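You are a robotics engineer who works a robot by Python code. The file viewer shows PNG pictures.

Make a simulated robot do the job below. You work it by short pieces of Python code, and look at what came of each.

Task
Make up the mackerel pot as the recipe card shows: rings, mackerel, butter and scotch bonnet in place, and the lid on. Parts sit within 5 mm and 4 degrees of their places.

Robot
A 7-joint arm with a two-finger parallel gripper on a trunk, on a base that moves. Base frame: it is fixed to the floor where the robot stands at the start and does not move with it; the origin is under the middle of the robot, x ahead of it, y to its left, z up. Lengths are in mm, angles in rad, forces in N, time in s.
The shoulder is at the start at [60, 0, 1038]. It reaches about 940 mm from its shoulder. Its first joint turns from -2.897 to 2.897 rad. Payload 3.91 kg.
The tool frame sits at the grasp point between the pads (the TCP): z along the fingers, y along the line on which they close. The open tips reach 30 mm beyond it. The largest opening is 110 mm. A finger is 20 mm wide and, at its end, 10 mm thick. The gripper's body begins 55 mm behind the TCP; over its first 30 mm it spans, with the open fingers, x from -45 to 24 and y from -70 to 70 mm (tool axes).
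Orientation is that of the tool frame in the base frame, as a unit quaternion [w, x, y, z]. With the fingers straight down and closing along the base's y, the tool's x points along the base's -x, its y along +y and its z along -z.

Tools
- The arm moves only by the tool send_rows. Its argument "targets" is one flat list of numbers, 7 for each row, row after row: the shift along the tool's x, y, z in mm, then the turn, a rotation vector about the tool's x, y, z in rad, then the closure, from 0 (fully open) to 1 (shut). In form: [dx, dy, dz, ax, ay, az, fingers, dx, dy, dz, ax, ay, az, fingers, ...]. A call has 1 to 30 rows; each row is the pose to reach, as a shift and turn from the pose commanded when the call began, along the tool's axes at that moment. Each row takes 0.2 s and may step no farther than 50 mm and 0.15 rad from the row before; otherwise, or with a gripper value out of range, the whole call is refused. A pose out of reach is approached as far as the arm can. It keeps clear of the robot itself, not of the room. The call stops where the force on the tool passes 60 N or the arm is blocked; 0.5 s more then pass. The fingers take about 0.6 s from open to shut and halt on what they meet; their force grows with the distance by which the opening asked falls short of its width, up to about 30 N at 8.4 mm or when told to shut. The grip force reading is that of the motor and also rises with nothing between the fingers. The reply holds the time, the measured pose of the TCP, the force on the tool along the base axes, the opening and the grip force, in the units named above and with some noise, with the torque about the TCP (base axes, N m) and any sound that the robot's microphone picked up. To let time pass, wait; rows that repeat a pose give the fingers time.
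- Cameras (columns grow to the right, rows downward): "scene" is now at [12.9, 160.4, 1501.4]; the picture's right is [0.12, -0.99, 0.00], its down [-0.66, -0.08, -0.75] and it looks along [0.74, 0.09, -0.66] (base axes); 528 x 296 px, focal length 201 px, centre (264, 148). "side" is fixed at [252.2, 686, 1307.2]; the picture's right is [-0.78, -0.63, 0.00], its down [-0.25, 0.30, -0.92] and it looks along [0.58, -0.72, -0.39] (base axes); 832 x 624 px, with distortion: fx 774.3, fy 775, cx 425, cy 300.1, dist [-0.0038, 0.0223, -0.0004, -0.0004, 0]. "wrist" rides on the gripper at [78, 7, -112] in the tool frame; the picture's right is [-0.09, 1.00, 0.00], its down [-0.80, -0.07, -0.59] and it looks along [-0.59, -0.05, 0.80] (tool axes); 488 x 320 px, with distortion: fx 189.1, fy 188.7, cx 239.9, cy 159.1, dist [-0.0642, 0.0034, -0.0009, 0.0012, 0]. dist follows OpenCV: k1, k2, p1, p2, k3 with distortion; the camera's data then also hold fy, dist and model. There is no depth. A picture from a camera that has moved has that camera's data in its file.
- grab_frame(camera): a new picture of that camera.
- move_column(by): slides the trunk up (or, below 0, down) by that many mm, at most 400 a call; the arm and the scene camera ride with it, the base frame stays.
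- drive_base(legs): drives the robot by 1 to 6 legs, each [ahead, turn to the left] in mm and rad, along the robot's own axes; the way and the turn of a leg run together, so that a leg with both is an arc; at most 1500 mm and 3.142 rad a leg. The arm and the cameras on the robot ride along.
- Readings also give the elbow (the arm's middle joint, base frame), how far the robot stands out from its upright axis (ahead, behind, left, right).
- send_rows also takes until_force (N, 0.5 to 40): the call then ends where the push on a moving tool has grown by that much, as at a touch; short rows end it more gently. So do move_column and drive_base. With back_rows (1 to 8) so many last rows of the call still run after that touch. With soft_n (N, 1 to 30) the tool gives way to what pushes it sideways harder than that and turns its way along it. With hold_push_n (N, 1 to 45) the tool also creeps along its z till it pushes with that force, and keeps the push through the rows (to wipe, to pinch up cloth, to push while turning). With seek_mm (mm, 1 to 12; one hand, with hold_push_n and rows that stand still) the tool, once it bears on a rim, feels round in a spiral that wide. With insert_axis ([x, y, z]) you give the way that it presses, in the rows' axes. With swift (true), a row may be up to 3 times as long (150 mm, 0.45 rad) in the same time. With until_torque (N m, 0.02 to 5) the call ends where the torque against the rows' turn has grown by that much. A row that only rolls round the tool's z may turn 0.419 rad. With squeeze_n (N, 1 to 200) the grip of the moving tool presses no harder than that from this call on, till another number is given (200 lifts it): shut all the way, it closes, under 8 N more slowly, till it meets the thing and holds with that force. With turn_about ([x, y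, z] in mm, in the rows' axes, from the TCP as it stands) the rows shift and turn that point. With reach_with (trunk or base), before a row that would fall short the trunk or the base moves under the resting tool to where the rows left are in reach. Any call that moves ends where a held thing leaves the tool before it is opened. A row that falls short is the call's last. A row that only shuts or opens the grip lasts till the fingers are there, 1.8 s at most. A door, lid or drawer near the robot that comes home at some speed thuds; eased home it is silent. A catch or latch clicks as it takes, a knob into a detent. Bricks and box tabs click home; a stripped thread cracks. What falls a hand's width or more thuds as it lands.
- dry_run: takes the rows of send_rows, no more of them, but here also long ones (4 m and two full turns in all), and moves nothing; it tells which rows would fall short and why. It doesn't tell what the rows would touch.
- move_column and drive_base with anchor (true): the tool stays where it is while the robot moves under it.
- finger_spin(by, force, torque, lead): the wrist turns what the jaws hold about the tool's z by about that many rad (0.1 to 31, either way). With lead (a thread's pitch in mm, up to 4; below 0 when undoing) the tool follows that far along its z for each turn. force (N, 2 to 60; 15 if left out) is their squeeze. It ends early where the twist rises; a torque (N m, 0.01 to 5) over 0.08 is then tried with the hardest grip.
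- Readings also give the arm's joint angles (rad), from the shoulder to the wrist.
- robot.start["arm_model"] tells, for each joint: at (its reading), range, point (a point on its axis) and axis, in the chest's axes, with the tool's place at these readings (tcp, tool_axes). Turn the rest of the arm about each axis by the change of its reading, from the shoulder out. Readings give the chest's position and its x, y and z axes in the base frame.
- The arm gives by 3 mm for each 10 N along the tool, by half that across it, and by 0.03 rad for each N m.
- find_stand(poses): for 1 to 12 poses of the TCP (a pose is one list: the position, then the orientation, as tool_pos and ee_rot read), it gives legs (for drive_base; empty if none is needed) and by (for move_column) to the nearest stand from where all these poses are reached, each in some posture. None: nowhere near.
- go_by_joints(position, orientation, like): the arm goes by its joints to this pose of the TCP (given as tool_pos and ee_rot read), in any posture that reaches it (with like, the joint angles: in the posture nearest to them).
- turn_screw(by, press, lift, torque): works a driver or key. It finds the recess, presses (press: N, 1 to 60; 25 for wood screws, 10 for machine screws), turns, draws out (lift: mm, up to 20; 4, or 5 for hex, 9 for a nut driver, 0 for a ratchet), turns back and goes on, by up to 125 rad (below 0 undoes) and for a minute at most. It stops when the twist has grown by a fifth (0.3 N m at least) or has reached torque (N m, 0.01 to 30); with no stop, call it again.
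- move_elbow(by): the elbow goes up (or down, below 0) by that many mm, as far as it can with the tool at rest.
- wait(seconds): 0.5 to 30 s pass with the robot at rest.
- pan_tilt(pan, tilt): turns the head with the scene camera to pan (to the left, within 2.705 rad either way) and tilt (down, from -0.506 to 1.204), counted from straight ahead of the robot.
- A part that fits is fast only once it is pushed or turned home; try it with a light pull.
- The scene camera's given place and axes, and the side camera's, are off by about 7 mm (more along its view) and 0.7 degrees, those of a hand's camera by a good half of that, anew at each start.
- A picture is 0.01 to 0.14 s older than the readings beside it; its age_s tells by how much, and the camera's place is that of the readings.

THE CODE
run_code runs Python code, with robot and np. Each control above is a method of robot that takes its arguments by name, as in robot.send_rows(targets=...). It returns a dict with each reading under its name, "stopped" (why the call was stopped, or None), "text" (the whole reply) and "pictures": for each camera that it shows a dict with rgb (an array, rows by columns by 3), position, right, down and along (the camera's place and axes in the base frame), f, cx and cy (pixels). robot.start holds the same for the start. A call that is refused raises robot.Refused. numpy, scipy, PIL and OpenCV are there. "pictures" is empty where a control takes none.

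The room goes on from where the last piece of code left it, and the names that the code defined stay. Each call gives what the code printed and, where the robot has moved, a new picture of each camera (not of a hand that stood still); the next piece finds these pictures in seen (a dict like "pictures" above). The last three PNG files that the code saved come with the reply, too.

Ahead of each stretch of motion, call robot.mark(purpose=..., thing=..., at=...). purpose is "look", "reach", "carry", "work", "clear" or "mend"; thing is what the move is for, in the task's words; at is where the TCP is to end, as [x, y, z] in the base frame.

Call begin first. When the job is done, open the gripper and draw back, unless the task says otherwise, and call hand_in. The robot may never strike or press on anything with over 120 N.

Request:
begin()

```text
The code runs in /workdir/runs/start0.
time: 0.0
tool_pos: [275.2, -222.1, 1070.0]
ee_rot: [-0.001, 0.0, 1.0, 0.0]
contact_force: [-0.4, 0.1, -0.4]
moment: [0.02, 0.0, 0.0]
gripper_width: 110.1
gripper_force: 0.1
joint angles: [0.272, -0.15, -0.478, 2.231, -0.08, 1.047, -0.707]
elbow: [30.7, -7.8, 1418.1]
trunk travel left (down, up): [-483.0, 127.0]
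robot x, y, heading: [2.7, 3.4, -0.002]
stands out: [332.0, 250.0, 258.0, 292.0]
chest position: [-0.6, 1.4, 1039.2]
chest axes: [[1.0, 0.0, 0.0], [0.0, 1.0, 0.0], [0.0, 0.0, 1.0]]
head pan, tilt: [0.115, 0.726]
at 0 s; pictures: scene, wrist, side
```

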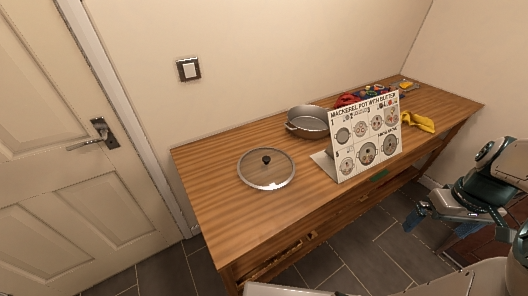

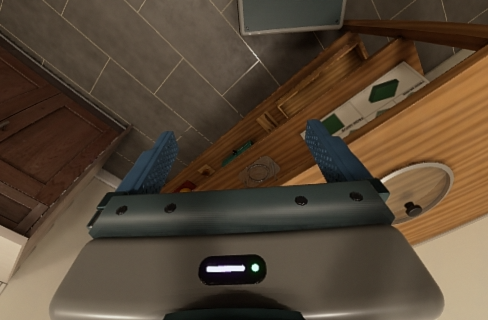

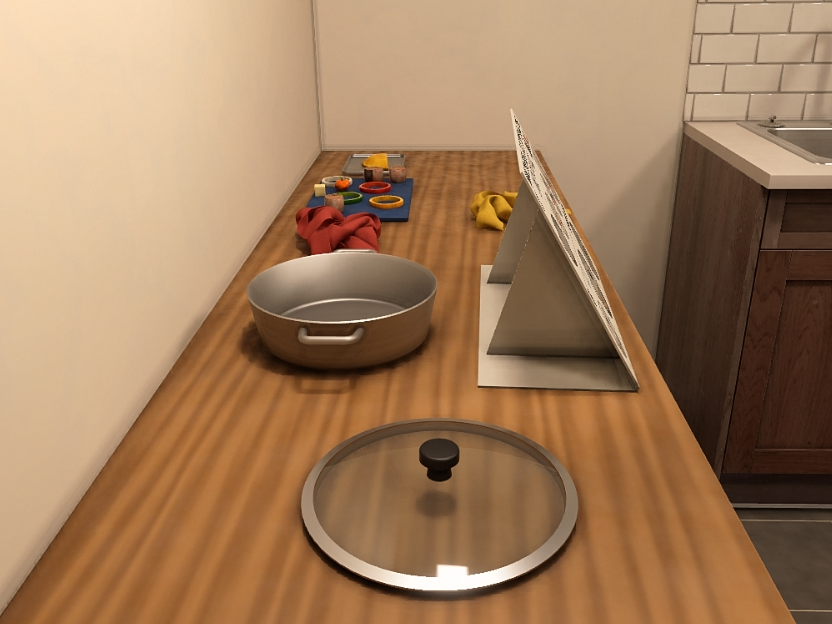

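```python
import numpy as np, cv2
from PIL import Image
print(robot.start.keys())
for k,v in robot.start.items():
    if k not in('pictures',): print(k, v)
P=robot.start['pictures']
for c in P:
    print(c,{k:v for k,v in P[c].items() if k!='rgb'})
def up(img,box,s,name):
    x0,y0,x1,y1=box
    im=Image.fromarray(img[y0:y1,x0:x1]).resize(((x1-x0)*s,(y1-y0)*s),Image.BICUBIC); im.save(name)
up(P['scene']['rgb'],(270,60,450,200),7,'a.png')
up(P['side']['rgb'],(280,130,440,260),7,'b.png')
```

```text
dict_keys(['stopped', 'text', 'time', 'tool_pos', 'ee_rot', 'contact_force', 'moment', 'gripper_width', 'gripper_force', 'joint angles', 'elbow', 'trunk travel left (down, up)', 'robot x, y, heading', 'stands out', 'chest position', 'chest axes', 'head pan, tilt', 'pictures', 'arm_model'])
stopped None
text time: 0.0
tool_pos: [275.2, -222.1, 1070.0]
ee_rot: [-0.001, 0.0, 1.0, 0.0]
contact_force: [-0.4, 0.1, -0.4]
moment: [0.02, 0.0, 0.0]
gripper_width: 110.1
gripper_force: 0.1
joint angles: [0.272, -0.15, -0.478, 2.231, -0.08, 1.047, -0.707]
elbow: [30.7, -7.8, 1418.1]
trunk travel left (down, up): [-483.0, 127.0]
robot x, y, heading: [2.7, 3.4, -0.002]
stands out: [332.0, 250.0, 258.0, 292.0]
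chest position: [-0.6, 1.4, 1039.2]
chest axes: [[1.0, 0.0, 0.0], [0.0, 1.0, 0.0], [0.0, 0.0, 1.0]]
head pan, tilt: [0.115, 0.726]
time 0.0
tool_pos [275.2, -222.1, 1070.0]
ee_rot [-0.001, 0.0, 1.0, 0.0]
contact_force [-0.4, 0.1, -0.4]
moment [0.02, 0.0, 0.0]
gripper_width 110.1
gripper_force 0.1
joint angles [0.272, -0.15, -0.478, 2.231, -0.08, 1.047, -0.707]
elbow [30.7, -7.8, 1418.1]
trunk travel left (down, up) [-483.0, 127.0]
robot x, y, heading [2.7, 3.4, -0.002]
stands out [332.0, 250.0, 258.0, 292.0]
chest position [-0.6, 1.4, 1039.2]
chest axes [[1.0, 0.0, 0.0], [0.0, 1.0, 0.0], [0.0, 0.0, 1.0]]
head pan, tilt [0.115, 0.726]
arm_model {'at': [0.27192, -0.15097, -0.47909, 2.23001, -0.08011, 1.0472, -0.70616], 'range': [[-2.86234, 2.86234], [-1.46608, 2.05949], [-2.56563, 2.56563], [0.03491, 2.56563], [-2.86234, 2.86234], [-2.00713, 2.00713], [-3.00197, 3.00197]], 'point': [[60.0, 0.0, -159.9], [60.0, 0.0, 0.1], [43.5, 4.6, 112.8], [32.2, -10.4, 380.8], [118.4, -87.8, 357.4], [275.2, -221.6, 238.4], [275.2, -221.6, 168.4]], 'axis': [[0.0, 0.0, -1.0], [0.2686, 0.9633, 0.0], [-0.1449, 0.0404, 0.9886], [0.6773, 0.7325, 0.0693], [0.6589, -0.5619, -0.5001], [0.6489, 0.7609, 0.0], [0.0, 0.0001, -1.0]], 'slides': [False, False, False, False, False, False, False], 'tcp': [275.2, -221.6, 33.4], 'tool_axes': [[-1.0, 0.0, 0.0], [0.0, 1.0, 0.0001], [0.0, 0.0001, -1.0]]}
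scene {'position': array([  12.9,  160.4, 1501.4]), 'right': array([ 0.1154, -0.9933,  0.    ]), 'down': array([-0.659 , -0.0765, -0.7482]), 'along': array([ 0.7432,  0.0863, -0.6634]), 'f': 201.4, 'cx': 264.0, 'cy': 148.0, 'age_s': 0.027}
wrist {'position': array([ 196.2, -215. , 1182.9]), 'right': array([0.088 , 0.9961, 0.0018]), 'down': array([ 0.8001, -0.0717,  0.5955]), 'along': array([ 0.5933, -0.0509, -0.8033]), 'f': 189.1, 'cx': 239.9, 'cy': 159.1, 'fy': 188.7, 'dist': array([-0.0642,  0.0034, -0.0009,  0.0012,  0.    ]), 'model': 'radial', 'age_s': 0.031}
side {'position': array([ 252.2,  686. , 1307.2]), 'right': array([-0.7773, -0.6292,  0.    ]), 'down': array([-0.2456,  0.3034, -0.9207]), 'along': array([ 0.5793, -0.7156, -0.3904]), 'f': 774.3, 'cx': 425.0, 'cy': 300.1, 'fy': 775.0, 'dist': array([-0.0038,  0.0223, -0.0004, -0.0004,  0.    ]), 'model': 'radial', 'age_s': 0.076}
at 0 s; pictures: a.png, b.png
```

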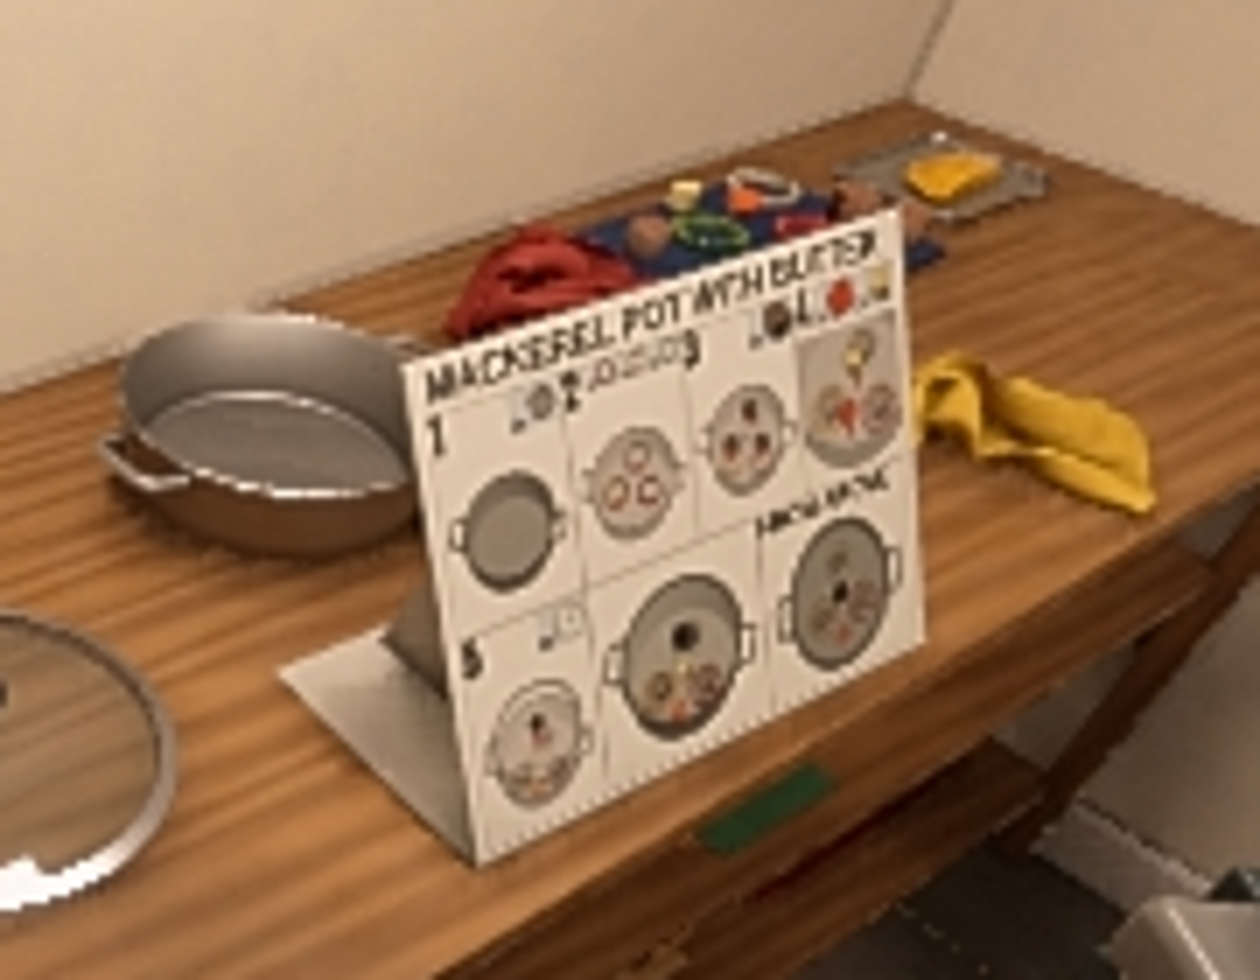

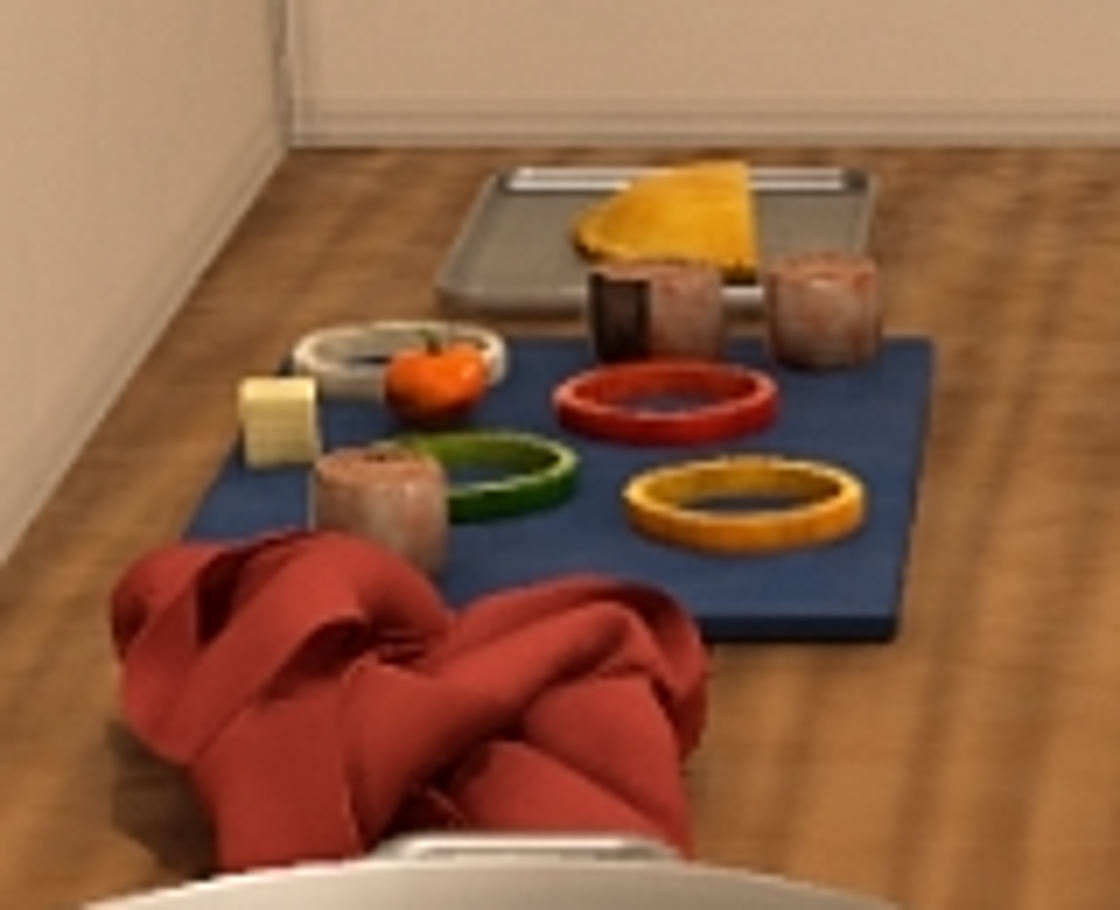

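```python
from scipy.spatial.transform import Rotation as Rot
from scipy.optimize import least_squares
np.set_printoptions(precision=3,suppress=True,linewidth=150)
def Kd(c):
    K=np.array([[c['f'],0,c['cx']],[0,c.get('fy',c['f']),c['cy']],[0,0,1.]])
    return K,np.array(c.get('dist',np.zeros(5)),float)
def camR(c):
    R=np.stack([c['right'],c['down'],c['along']],1).astype(float)
    u,s,vt=np.linalg.svd(R); return u@vt
def ray(c,uv):
    K,d=Kd(c)
    p=cv2.undistortPointsIter(np.array(uv,float).reshape(-1,1,2),K,d,None,None,(3,50,1e-9)).reshape(-1,2)
    v=np.c_[p,np.ones(len(p))]@camR(c).T
    v/=np.linalg.norm(v,axis=1)[:,None]
    return v
def proj(c,X):
    K,d=Kd(c)
    Xc=(np.array(X,float).reshape(-1,3)-c['position'])@camR(c)
    return cv2.projectPoints(Xc,np.zeros(3),np.zeros(3),K,d)[0].reshape(-1,2)
def onz(c,uv,z):
    v=ray(c,uv); t=(z-c['position'][2])/v[:,2]
    return c['position']+v*t[:,None]
def tri(obs):
    A=np.zeros((3,3));b=np.zeros(3)
    for c,uv in obs:
        v=ray(c,uv)[0];M=np.eye(3)-np.outer(v,v);A+=M;b+=M@c['position']
    X=np.linalg.solve(A,b)
    return X,[np.round(proj(c,X)[0]-np.array(uv),1) for c,uv in obs]
S0=P['scene'];D0=P['side'];W0=P['wrist']
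def sa(x,y): return (270+x/7-.5,60+y/7-.5)
print('knob',tri([(S0,(266.5,158)),(D0,(439,449))]))
print('card top near',tri([(S0,sa(402,363)),(D0,(533,205))]))
print('card top far',tri([(S0,sa(898,207)),(D0,(512,109))]))
print('card bot near',tri([(S0,sa(478,866)),(D0,(638,389))]))
print('card base near back',tri([(S0,sa(277,672)),(D0,(478,386))]))
print('table far corner',tri([(S0,sa(905,97)),(D0,(321,151))]))
print('table far corner2',tri([(S0,(485,104)),(D0,(540,151))]))
print('butter',tri([(S0,sa(685,192)),(D0,(320,189))]))
print('bonnet',tri([(S0,sa(745,198)),(D0,(342,184))]))
up(D0['rgb'],(230,90,670,420),3,'b.png')
up(S0['rgb'],(0,0,528,296),3,'a.png')
```

```text
knob (array([613.286, 219.546, 911.147]), [array([ 0. , -0.1]), array([0.2, 0.4])])
card top near (array([ 667.111,    5.101, 1097.461]), [array([-0.5,  4.8]), array([ -6.7, -15.4])])
card top far (array([ 896.875, -320.108, 1115.029]), [array([ 0. , -0.4]), array([0.4, 0.9])])
card bot near (array([551.007, -72.932, 865.519]), [array([ 0. , -0.3]), array([0.6, 0.8])])
card base near back (array([701.76,  32.01, 862.57]), [array([ 0. , -0.1]), array([0.3, 0.4])])
table far corner (array([1773.436, -749.14 ,  863.092]), [array([ 0., -0.]), array([0. , 0.1])])
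table far corner2 (array([ 1297.083, -1088.92 ,   869.67 ]), [array([ 0. , -0.2]), array([0.2, 0.5])])
butter (array([1410.555, -397.898,  891.995]), [array([-0. ,  0.1]), array([-0.1, -0.3])])
bonnet (array([1398.852, -450.873,  893.918]), [array([-0. ,  0.1]), array([-0.1, -0.3])])
at 0 s; pictures: b.png, a.png
```

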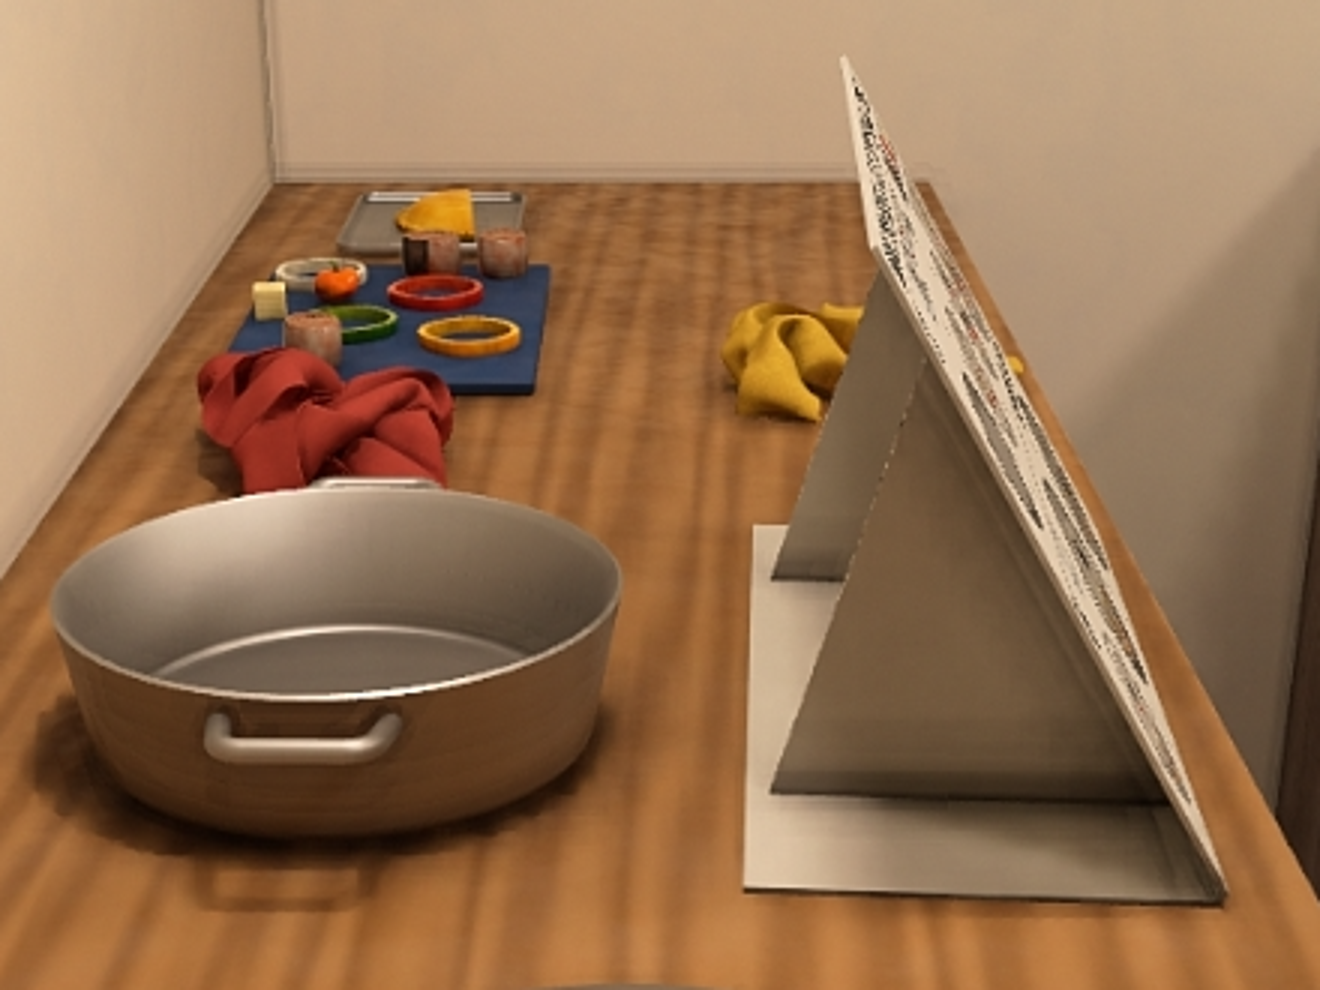

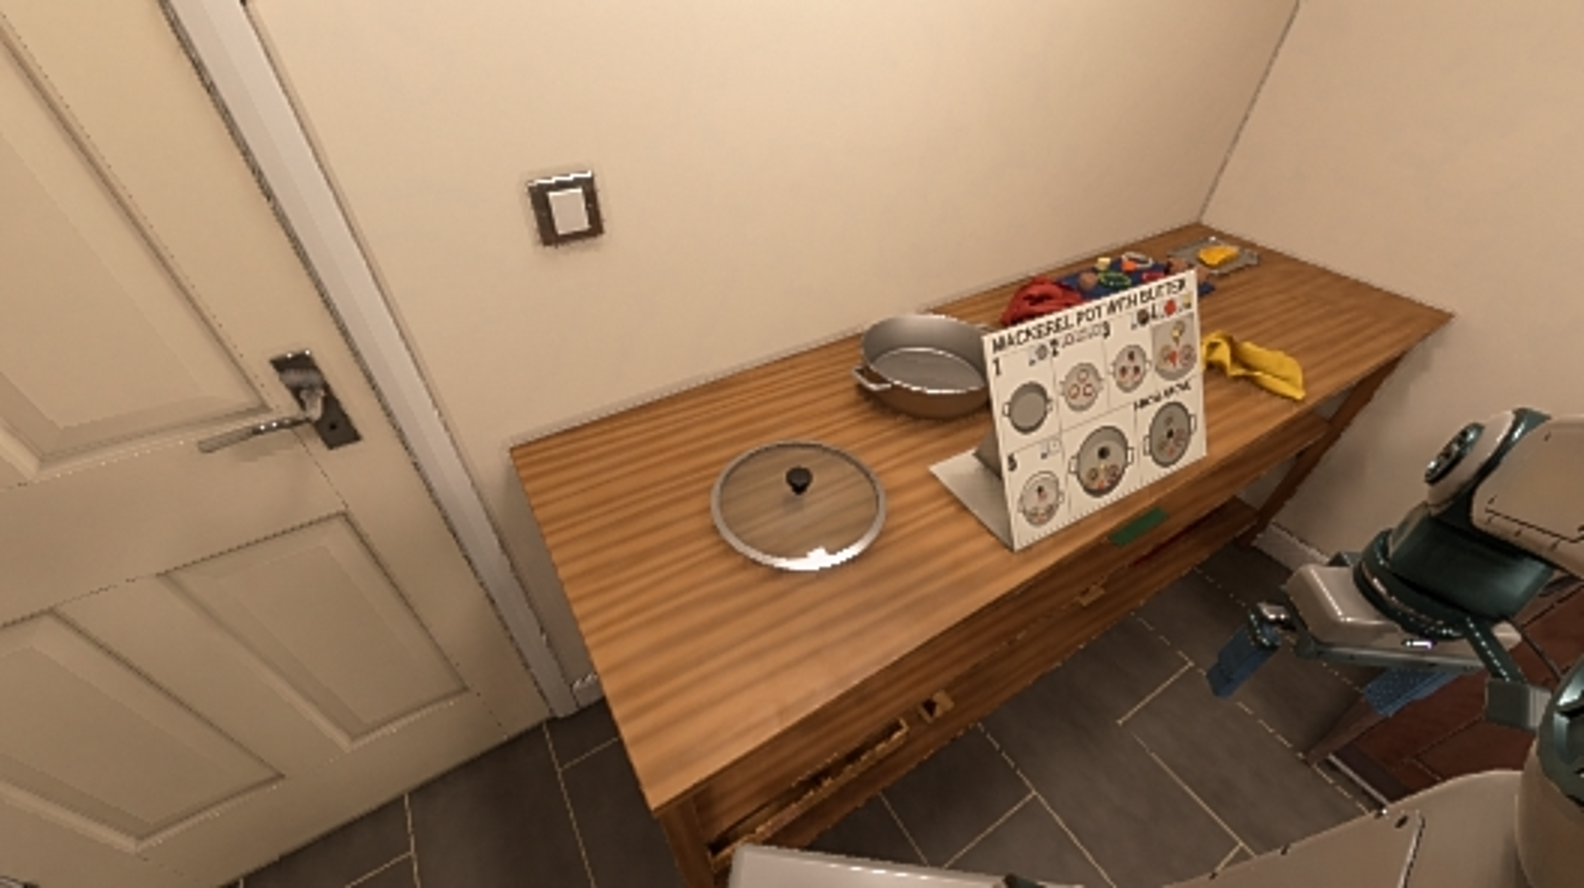

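```python
ZT=863
def s3(x,y): return (x/3-.33,y/3-.33)
for n,p in dict(backleft=(510,449),frontleft=(652,812),frontright=(1454,316),backright=(1200,223),cardbl=(1014,551),cardbr=(1207,455),tape1=(1110,540),tape2=(1168,515),ycloth=(1305,398)).items():
    print(n,onz(S0,s3(*p),ZT))
print('card top near',tri([(S0,sa(402,363)),(D0,(230+871/3,90+247/3))]))
def d3(x,y): return (230+x/3-.33,90+y/3-.33)
print('pot handle',tri([(S0,sa(120,472)),(D0,d3(300,750))]))
for z in (935,945,955):
    print(z,onz(D0,[d3(50,610),d3(622,580),d3(330,698),d3(360,487)],z))
for n,p in dict(b1=(533,383),b2=(550,264),b3=(230,352)).items(): print(n,onz(D0,d3(*p),ZT+10))
print(onz(D0,[(301,505),(578,505),(440,592),(440,419)],ZT+10))
# floor things
for n,p in dict(leg=(1250,545),sink=(1310,760),sink2=(1385,805),door=(555,720)).items(): print(n,onz(S0,s3(*p),0))
print('sink in side',onz(D0,[(722,505),(832,505)],0), onz(D0,[(685,122),(770,176)],900))
Image.fromarray(W0['rgb']).resize((488*3,320*3),Image.BICUBIC).save('a.png')
```

```text
backleft [[666.984 686.726 863.   ]]
frontleft [[193.357 315.515 863.   ]]
frontright [[ 1293.14  -1086.785   863.   ]]
backright [[1759.617 -751.003  863.   ]]
cardbl [[550.952 -72.917 863.   ]]
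cardbr [[ 779.314 -402.191  863.   ]]
tape1 [[ 585.122 -204.84   863.   ]]
tape2 [[ 641.369 -298.368  863.   ]]
ycloth [[ 954.007 -630.123  863.   ]]
card top near (array([ 674.523,    5.93 , 1114.187]), [array([ 0. , -0.2]), array([0.3, 0.6])])
pot handle (array([828.583, 143.339, 924.815]), [array([ 0. , -0.3]), array([0.6, 1.2])])
935 [[ 993.613  127.427  935.   ]
 [ 828.164  -50.289  935.   ]
 [ 839.703  116.645  935.   ]
 [1000.678  -65.936  935.   ]]
945 [[973.694 142.435 945.   ]
 [812.69  -30.507 945.   ]
 [823.919 131.942 945.   ]
 [980.569 -45.734 945.   ]]
955 [[953.774 157.442 955.   ]
 [797.215 -10.725 955.   ]
 [808.134 147.239 955.   ]
 [960.459 -25.531 955.   ]]
b1 [[1178.758 -404.719  873.   ]]
b2 [[1369.178 -650.218  873.   ]]
b3 [[1381.744 -331.446  873.   ]]
[[689.769 319.811 873.   ]
 [499.178 165.64  873.   ]
 [529.924 324.728 873.   ]
 [682.205 129.639 873.   ]]
leg [[ 1388.652 -1131.957     0.   ]]
sink [[ 723.11  -984.737    0.   ]]
sink2 [[  640.381 -1101.811     0.   ]]
door [[607.823 822.499   0.   ]]
sink in side [[  697.62  -1121.997     0.   ]
 [  470.809 -1306.505     0.   ]] [[ 1105.258 -1583.416   900.   ]
 [  708.286 -1064.162   900.   ]]
at 0 s; pictures: a.png
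```

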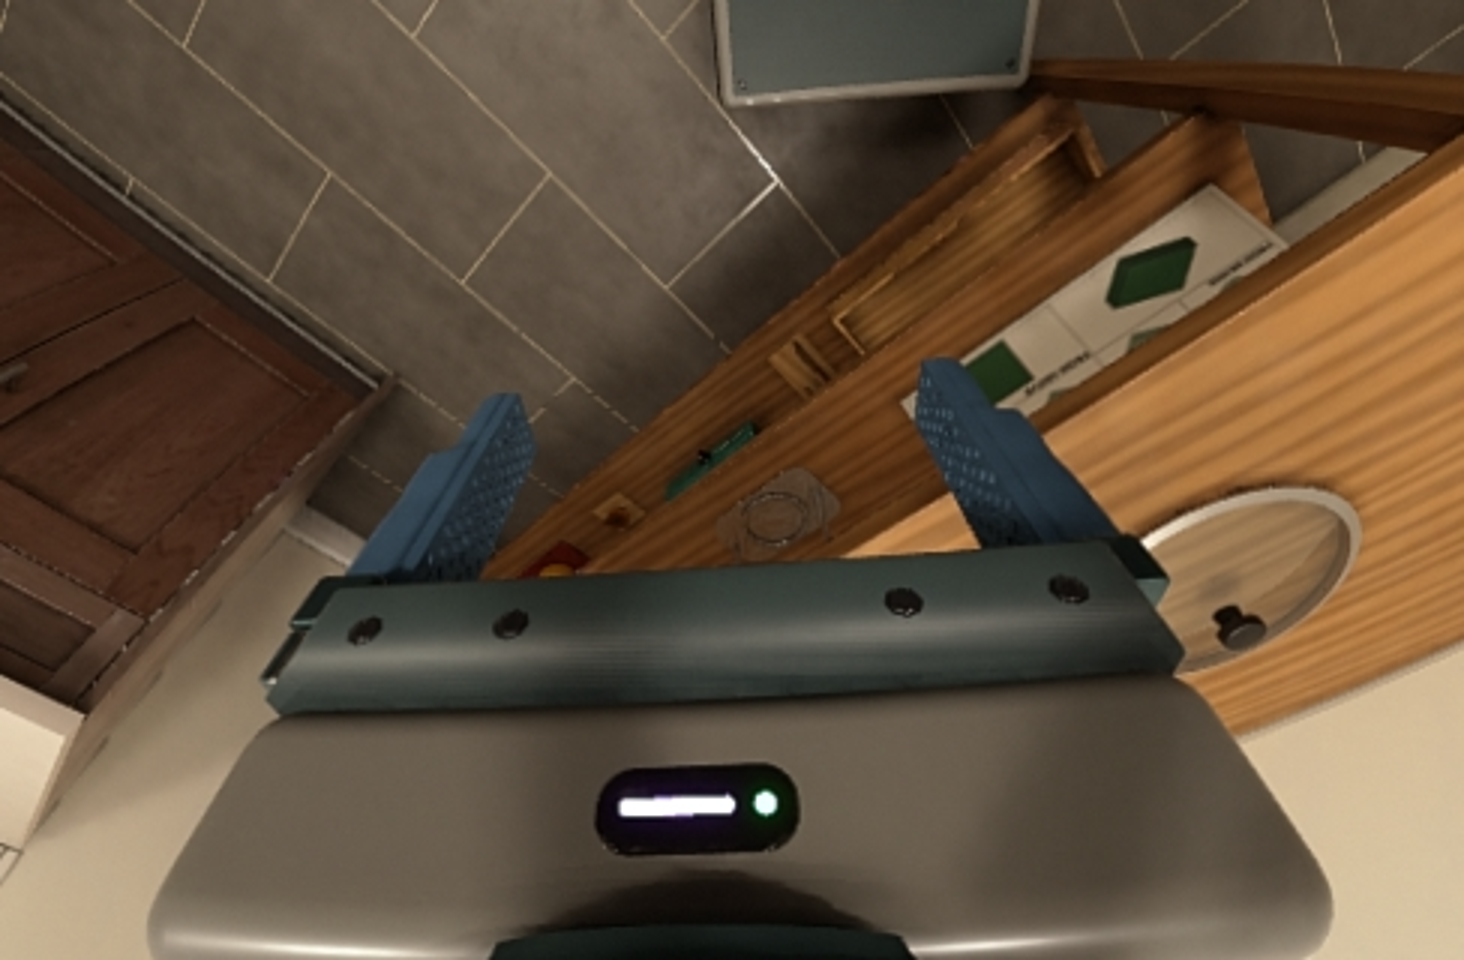

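```python
O=np.array([193.,315.]);U=np.array([1100,-1402.]);U/=np.linalg.norm(U);V=np.array([-U[1],U[0]])
def uv(p): p=np.array(p,float); return np.stack([(p[...,:2]-O)@U,(p[...,:2]-O)@V],-1)
def xy(u,v): return O+u*U+v*V
print(U,V,np.arctan2(V[1],V[0]))
for z in (100,200,250,300,350,400): print(z,onz(W0,[s3(722,105),s3(1030,85),s3(715,0),s3(1040,0)],z)[:,:2].ravel())
def b7(x,y): return (280+x/7-.43,130+y/7-.43)
items=dict(white=(400,345,885),red=(667,390,885),green=(470,460,885),yellow=(745,490,885),m1=(655,265,910),m2=(824,262,910),m3=(378,462,910),butter=(278,382,900),bonnet=(435,380,893))
for n,(x,y,z) in items.items():
    p=onz(D0,b7(x,y),z)[0];print(n,p,uv(p))
print('sink',uv([[708,-1064],[697,-1122],[470,-1306]]))
print('pot',uv([897,52]),'lid',uv([610,222]))
print(uv([[551,-73],[779,-402],[674,6],[897,-320]]))
def Rdown(yaw):  # tool down, tool -x (away from camera side) pointing along heading yaw
    return Rot.from_euler('z',yaw)*Rot.from_quat([0,1,0,0])
def q_of(R): q=R.as_quat(); return [float(q[3]),float(q[0]),float(q[1]),float(q[2])]
def R_of(q): return Rot.from_quat([q[1],q[2],q[3],q[0]])
TH=np.arctan2(V[1],V[0])
def pose(u,v,z,yaw=0): return [*map(float,xy(u,v)),z]+q_of(Rdown(TH+yaw))
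for ps in ([pose(641,440,900),pose(641,340,900)],[pose(1450,500,900),pose(1250,480,900)],[pose(641,440,900),pose(1450,500,900)],[pose(641,440,900),pose(1250,400,900)]):
    try: print(robot.find_stand(poses=ps))
    except Exception as e: print(e)
```

```text
[ 0.617 -0.787] [0.787 0.617] 0.6652758436425311
100 [ 242.212 -215.47   247.983  285.733  101.626 -214.086  133.086  280.77 ]
200 [ 237.963 -215.426  243.201  239.493  110.359 -214.17   138.914  234.988]
250 [ 235.839 -215.405  240.81   216.373  114.726 -214.213  141.828  212.098]
300 [ 233.714 -215.383  238.419  193.253  119.093 -214.255  144.742  189.207]
350 [ 231.59  -215.361  236.028  170.133  123.459 -214.297  147.656  166.316]
400 [ 229.465 -215.34   233.637  147.013  127.826 -214.339  150.571  143.425]
white [1462.623 -498.775  885.   ] [1423.943  496.547]
red [1359.247 -510.517  885.   ] [1369.369  407.969]
green [1349.599 -414.52   885.   ] [1287.888  459.635]
yellow [1265.452 -440.988  885.   ] [1256.77   377.094]
m1 [1401.173 -551.781  910.   ] [1427.713  415.483]
m2 [1362.505 -588.347  910.   ] [1432.613  362.489]
m3 [1302.839 -331.928  910.   ] [1194.046  473.829]
butter [1416.09  -402.118  900.   ] [1319.174  519.602]
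bonnet [1400.904 -452.427  893.   ] [1349.38  476.6 ]
sink [[1402.821 -446.049]
 [1441.662 -490.506]
 [1446.302 -782.676]]
pot [641.477 391.526] lid [330.572 270.667]
[[526.243  42.152]
 [925.821  18.446]
 [540.015 187.687]
 [934.146 161.899]]
{'stopped': None, 'text': 'legs: [[0.0, -0.785], [424.3, 0.0], [0.0, 1.047]]\nby: 0.0', 'legs': [[0.0, -0.785], [424.3, 0.0], [0.0, 1.047]], 'by': 0.0, 'pictures': {}}
{'stopped': None, 'text': 'legs: None\nby: None', 'legs': None, 'by': None, 'pictures': {}}
{'stopped': None, 'text': 'legs: None\nby: None', 'legs': None, 'by': None, 'pictures': {}}
{'stopped': None, 'text': 'legs: None\nby: None', 'legs': None, 'by': None, 'pictures': {}}
at 0 s; pictures: scene, wrist, side
```

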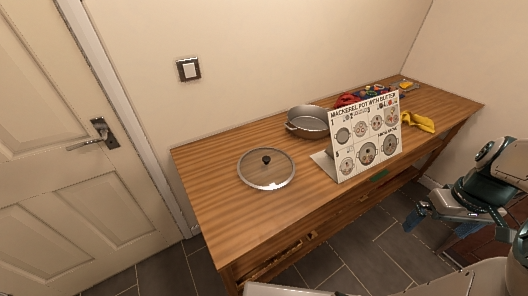

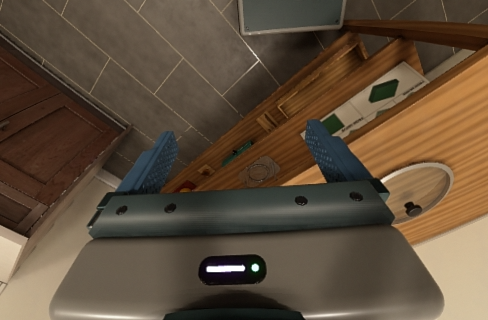

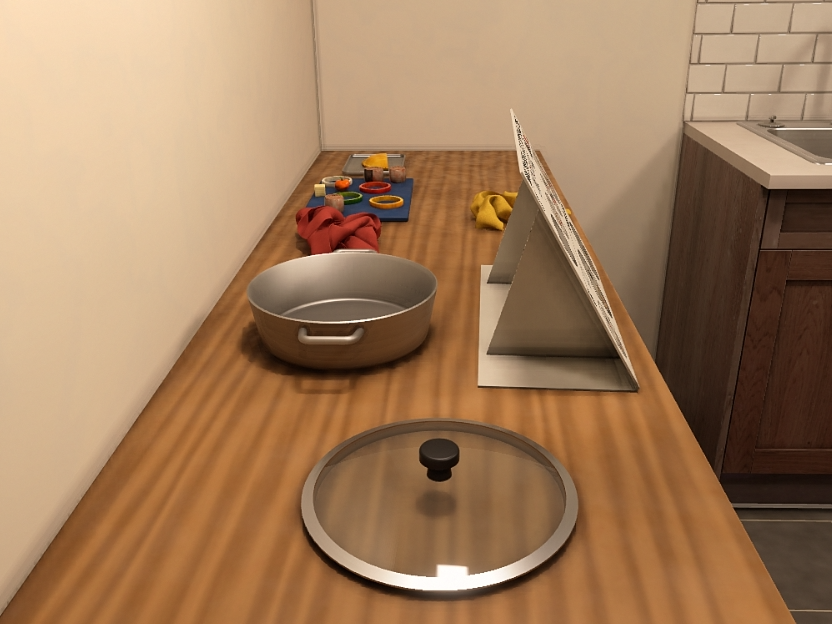

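```python
AM=robot.start['arm_model']
q0=np.array(AM['at']);JP=np.array(AM['point']);JA=np.array(AM['axis']);JA/=np.linalg.norm(JA,axis=1)[:,None];JR=np.array(AM['range'])
T0=np.array(AM['tcp']);TR0=np.array(AM['tool_axes']).T
def fk(q,pts=False):
    R=np.eye(3);t=np.zeros(3);out=[]
    for i in range(7):
        out.append(R@JP[i]+t)
        Ri=Rot.from_rotvec(JA[i]*(q[i]-q0[i])).as_matrix()
        t=R@(JP[i]-Ri@JP[i])+t;R=R@Ri
    if pts: return R@T0+t,R@TR0,np.array(out)
    return R@T0+t,R@TR0
for q4 in (0.035,0.3,0.5,0.7,1.0,1.5,2.56):
    q=q0.copy();q[3]=q4;p=fk(q,True)[2];print(q4,np.linalg.norm(p[5]-p[1]))
for i in range(4):
    r=robot.grab_frame(camera='wrist');print(r.keys() if i==0 else '',r['text'][:300].replace('\n',' | '),r['pictures']['wrist']['position'],r['pictures']['wrist']['along'])
```

```text
0.035 731.1956715063587
0.3 733.0990137389895
0.5 726.0332220416485
0.7 711.7256806157003
1.0 677.0200855637522
1.5 586.0117086603244
2.56 283.1863757995997
dict_keys(['stopped', 'text', 'taken', 'pictures']) taken [ 196.2 -215.  1182.9] [ 0.593 -0.051 -0.803]
 taken [ 196.2 -215.  1182.9] [ 0.593 -0.051 -0.803]
 taken [ 196.2 -215.  1182.9] [ 0.593 -0.051 -0.803]
 taken [ 196.2 -215.  1182.9] [ 0.593 -0.051 -0.803]
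at 0 s; pictures: none, as the robot has not moved
```

```python
import pickle
LAST=robot.start
def show(r):
    global LAST
    LAST=r
    b=r['robot x, y, heading']
    print('t',r['time'],'stopped',r['stopped'],'| tcp',np.array(r['tool_pos']),'uv',uv(r['tool_pos']),'| F',r['contact_force'],'w',r['gripper_width'],'gf',r['gripper_force'])
    print('   base uv',uv(b[:2]),'head rel u',round(b[2]-(TH-np.pi/2),4),'chest',r['chest position'],uv(r['chest position']),'out',r['stands out'],'q',r['joint angles'],'elbow',r['elbow'], 'snd' ,[ (k,v) for k,v in r.items() if 'sound' in k or 'heard' in k])
    return r
robot.mark(purpose='look',thing='recipe card',at=[260,-400,1070])
r=show(robot.drive_base(legs=[[0,-0.55],[100,-0.2],[130,0]]))
r=show(robot.pan_tilt(pan=0.75,tilt=0.85))
print(r['text'])
```

```text
t 4.0 stopped None | tcp [ 228.1 -497.9 1071.9] uv [ 661.213 -474.169] | F [-0.8, -0.3, -0.4] w 110.1 gf 0.0
   base uv [ 356.463 -303.193] head rel u 0.1625 chest [174.9, -147.4, 1037.9] [ 352.619 -299.669] out [332.0, 254.0, 258.0, 292.0] q [0.272, -0.15, -0.478, 2.231, -0.08, 1.047, -0.707] elbow [191.3, -175.4, 1420.1] snd []
t 5.4 stopped None | tcp [ 228.3 -498.2 1071.8] uv [ 661.572 -474.197] | F [-0.8, 0.2, 0.4] w 110.1 gf 0.1
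   base uv [ 356.542 -303.255] head rel u 0.1625 chest [175.2, -147.6, 1037.9] [ 352.961 -299.556] out [333.0, 254.0, 282.0, 292.0] q [0.272, -0.15, -0.478, 2.231, -0.08, 1.047, -0.707] elbow [190.9, -175.7, 1417.1] snd []
time: 5.4
tool_pos: [228.3, -498.2, 1071.8]
ee_rot: [0.0, 0.364, 0.931, 0.0]
contact_force: [-0.8, 0.2, 0.4]
moment: [-0.01, 0.01, 0.01]
gripper_width: 110.1
gripper_force: 0.1
joint angles: [0.272, -0.15, -0.478, 2.231, -0.08, 1.047, -0.707]
elbow: [190.9, -175.7, 1417.1]
trunk travel left (down, up): [-483.0, 127.0]
robot x, y, heading: [174.5, -152.7, -0.743]
stands out: [333.0, 254.0, 282.0, 292.0]
chest position: [175.2, -147.6, 1037.9]
chest axes: [[0.735, -0.6781, 0.0], [0.6781, 0.735, 0.0], [0.0, 0.0, 1.0]]
head pan, tilt: [0.749, 0.85]
at 5 s; pictures: scene, wrist, side
```

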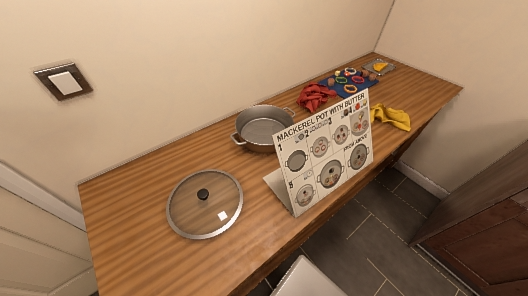

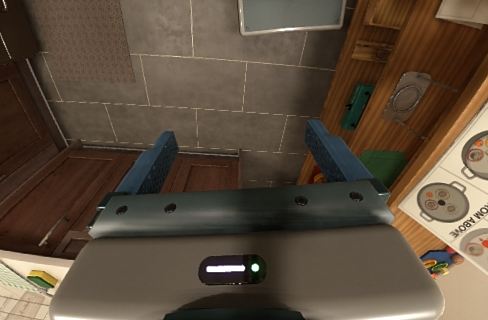

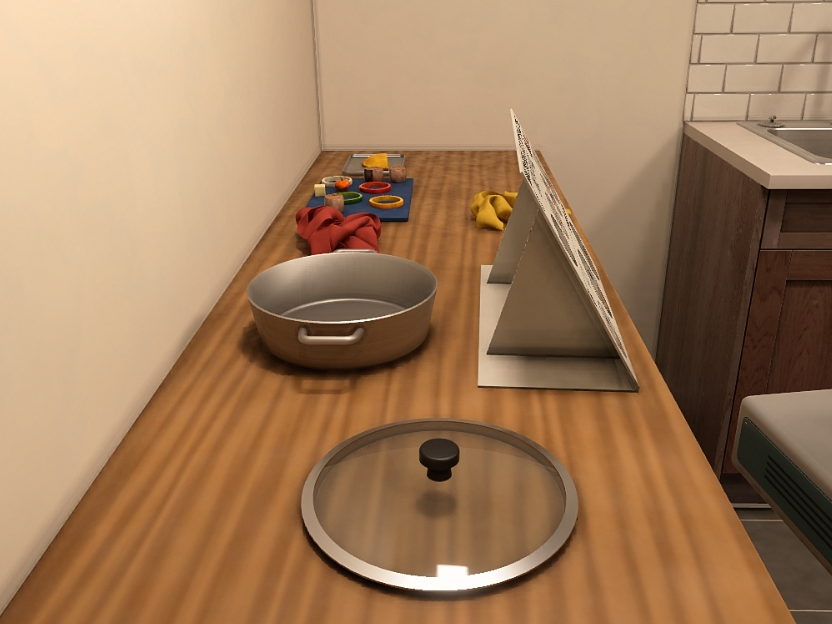

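```python
S1=seen['scene'];W1=seen['wrist'];D1=seen['side']
X,e=tri([(S1,(302,255)),(D1,(743,397))]);print(X,e,uv(X))
def tochest(X,r=None):
    r=r or LAST
    return np.array(r['chest axes'])@(np.array(X)-r['chest position'])
print(tochest(X))
up(S1['rgb'],(220,50,430,230),6,'a.png')
up(W1['rgb'],(380,100,488,290),6,'b.png')
up(S1['rgb'],(0,0,528,296),3,'c.png')
```

```text
[444.416 -88.046 889.559] [array([0.2, 1.1]), array([-2.6, -1.1])] [472.288 -50.99 ]
[ 157.49   226.328 -148.341]
at 5 s; pictures: a.png, b.png, c.png
```

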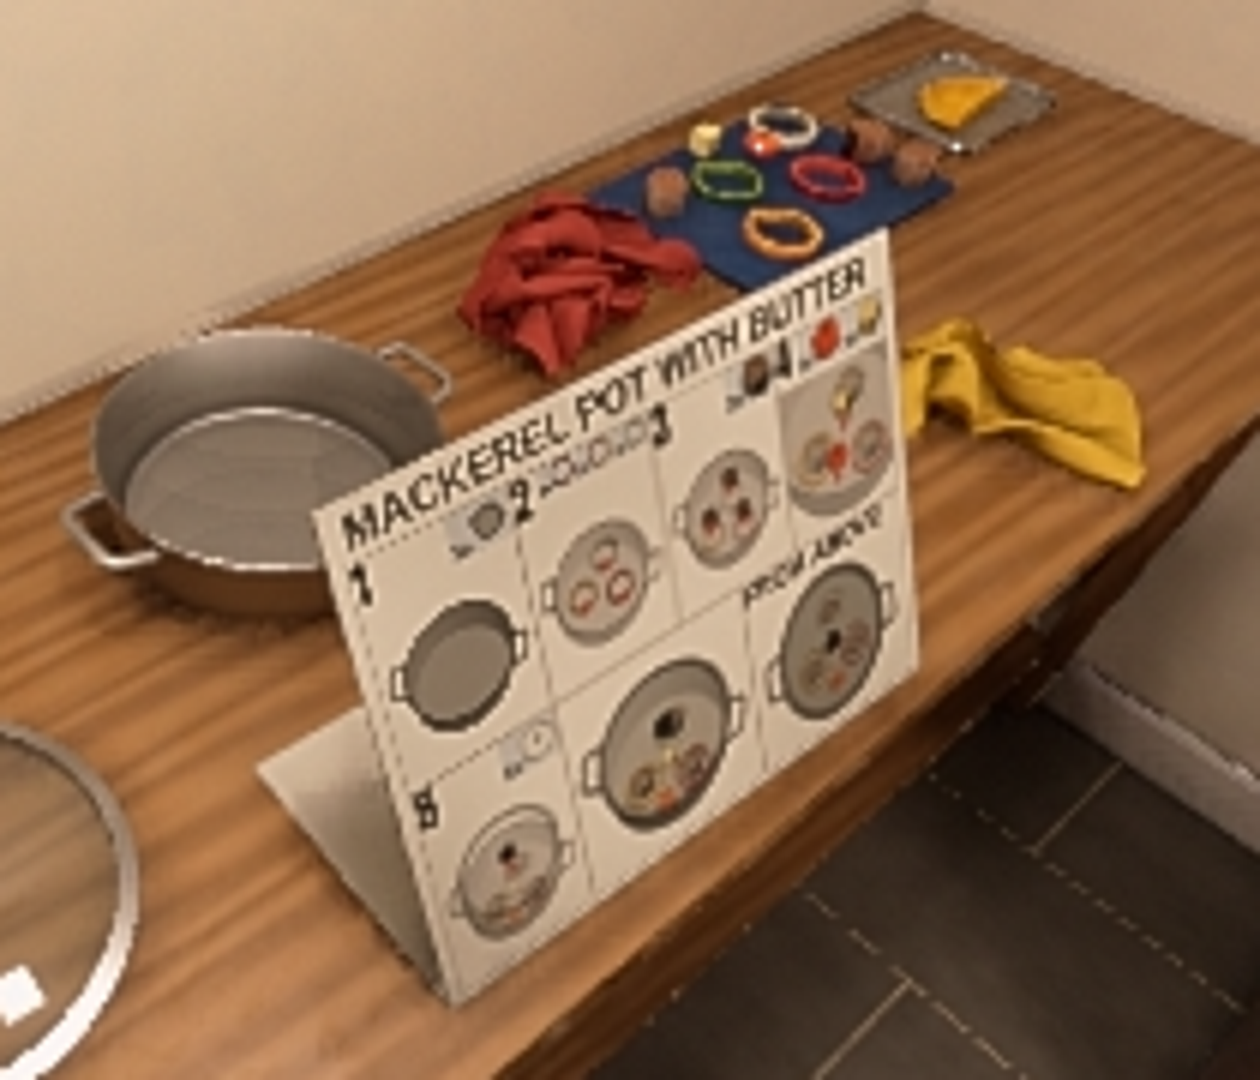

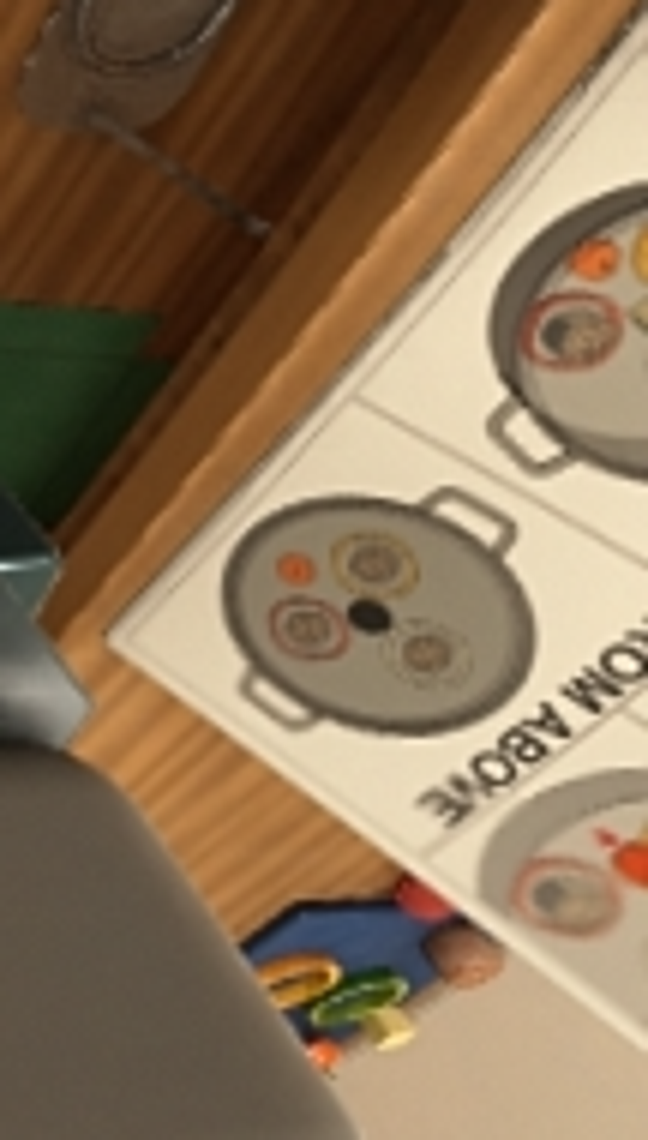

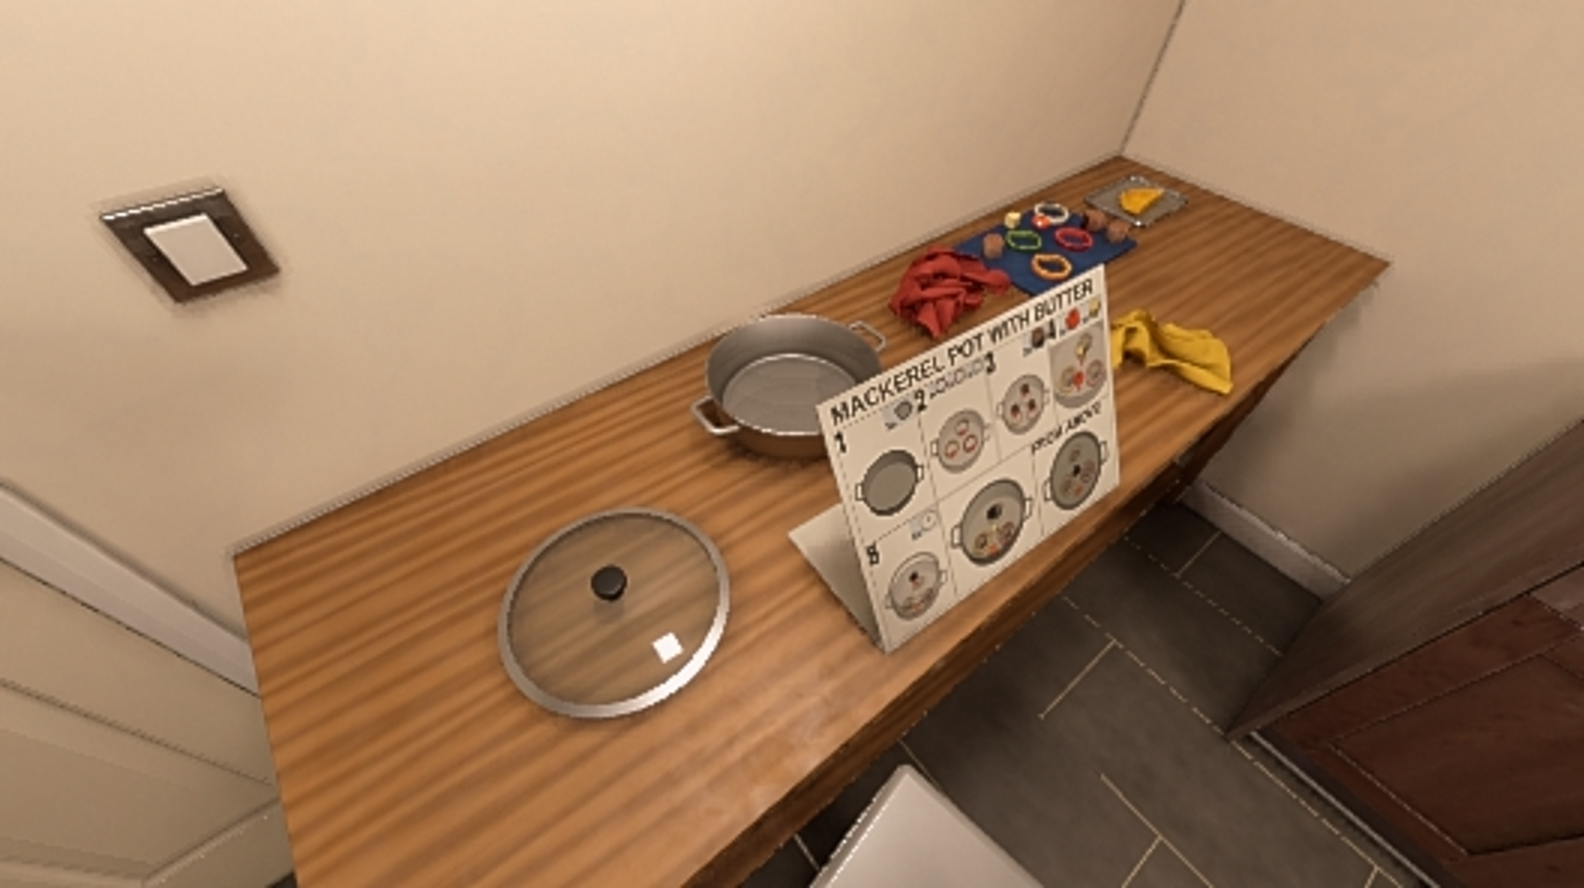

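```python
from scipy.spatial.transform import Slerp
def cur(): return np.array(LAST['tool_pos'],float),R_of(LAST['ee_rot'])
def plan(wps,g0=None,step=42,astep=0.13,blend=40,start=None,ease=True,endstep=None):
    """wps: list of (pos,R,g); smooth path through them, returns world poses per row"""
    p0,R0=start or cur()
    g0=GCMD if g0 is None else g0
    Ps=[p0]+[np.array(w[0],float) for w in wps];Rs=[R0]+[w[1] for w in wps];Gs=[g0]+[w[2] for w in wps]
    L=[max(np.linalg.norm(Ps[i+1]-Ps[i]),(Rs[i].inv()*Rs[i+1]).magnitude()*step/astep,1e-3) for i in range(len(wps))]
    S=np.r_[0,np.cumsum(L)];Ps=np.array(Ps)
    sl=Slerp(S,Rot.concatenate(Rs))
    def lin(s): return np.array([np.interp(s,S,Ps[:,k]) for k in range(3)])
    def pos(s):
        for i in range(1,len(S)-1):
            b=min(blend,L[i-1]/2,L[i]/2)
            if b>0 and abs(s-S[i])<b:
                t=(s-S[i]+b)/(2*b);return (1-t)**2*lin(S[i]-b)+2*t*(1-t)*Ps[i]+t*t*lin(S[i]+b)
        return lin(s)
    T=S[-1];n=max(1,int(np.ceil(T/step)))
    while True:
        w=np.ones(n)
        if ease and n>=3:
            w[0]=.55;w[-1]=.35;w[-2]=.7
        if T*w.max()/w.sum()<=step: break
        n+=1
    ss=np.minimum(np.cumsum(w)/w.sum()*T,T)
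    return [(pos(s),sl(s),float(np.interp(s,S,Gs))) for s in ss]
def rows_of(poses,start=None):
    p0,R0=start or cur();out=[]
    for p,R,g in poses: out+=[*R0.inv().apply(p-p0),*(R0.inv()*R).as_rotvec(),g]
    return [float(x) for x in out]
GCMD=0.0
def go(wps,dry=False,kw={},**k):
    global GCMD
    poses=plan(wps,**k)
    if dry:
        r=robot.dry_run(targets=rows_of(poses[:30] if len(poses)<=30 else poses[::2]+[poses[-1]]));print(len(poses),'rows:',r['text']);return r
    while poses:
        r=show(robot.send_rows(targets=rows_of(poses[:30]),**kw));GCMD=poses[:30][-1][2];poses=poses[30:]
        if r['stopped']: print(r['text']);break
    return r
BL=np.array([551,-73,865.]);BR=np.array([779,-402,865.]);TL=np.array([674.5,6,1114.]);TR=np.array([897,-320,1115.])
for n,a,b in (('BL',(455,1005),(638,389)),('TL',(310,510),(230+871/3,90+247/3)),('TR',(885,230),(512,109))):
    print(n,tri([(S1,(220+a[0]/6-.42,50+a[1]/6-.42)),(D1,b)]))
print('BR',tri([(S1,(220+918/6-.42,50+667/6-.42)),(W1,(380+105/6-.42,100+643/6-.42))]))
ex=(BR-BL+TR-TL);ex/=np.linalg.norm(ex);ey=TL-BL+TR-BR;ey-=ex*(ey@ex);ey/=np.linalg.norm(ey);cn=np.cross(ex,ey)
print(ex,ey,cn)
Rc=Rot.from_matrix(np.stack([-ex,np.cross(-cn,-ex),-cn],1))
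CAMT=np.array([78,7,-112.])
def cardpose(x,y,d,R=Rc): return BL+ex*x+ey*y+cn*d-R.apply(CAMT)
pA=cardpose(110,140,175);print(pA,uv(pA))
go([(pA,Rc,0.)],dry=True)
go([(pA,Rc,0.),(cardpose(265,125,170),Rc,0)],dry=True)
```

```text
BL (array([560.439, -85.444, 860.056]), [array([0.2, 1.2]), array([-2.9, -1.7])])
TL (array([ 681.936,   -3.526, 1112.92 ]), [array([0.1, 0.5]), array([-0.9, -1. ])])
TR (array([ 904.505, -330.145, 1114.774]), [array([0. , 0.1]), array([-0.2, -0.3])])
BR (array([ 825.825, -442.203,  823.395]), [array([ 0.8, -0.8]), array([ 0. , -1.5])])
[ 0.567 -0.824  0.001] [0.414 0.286 0.864] [-0.713 -0.489  0.503]
[ 667.656 -220.716 1011.879] [714.466  42.749]
14 rows: every row is in reach
18 rows: every row is in reach
at 5 s; pictures: scene, wrist, side
```

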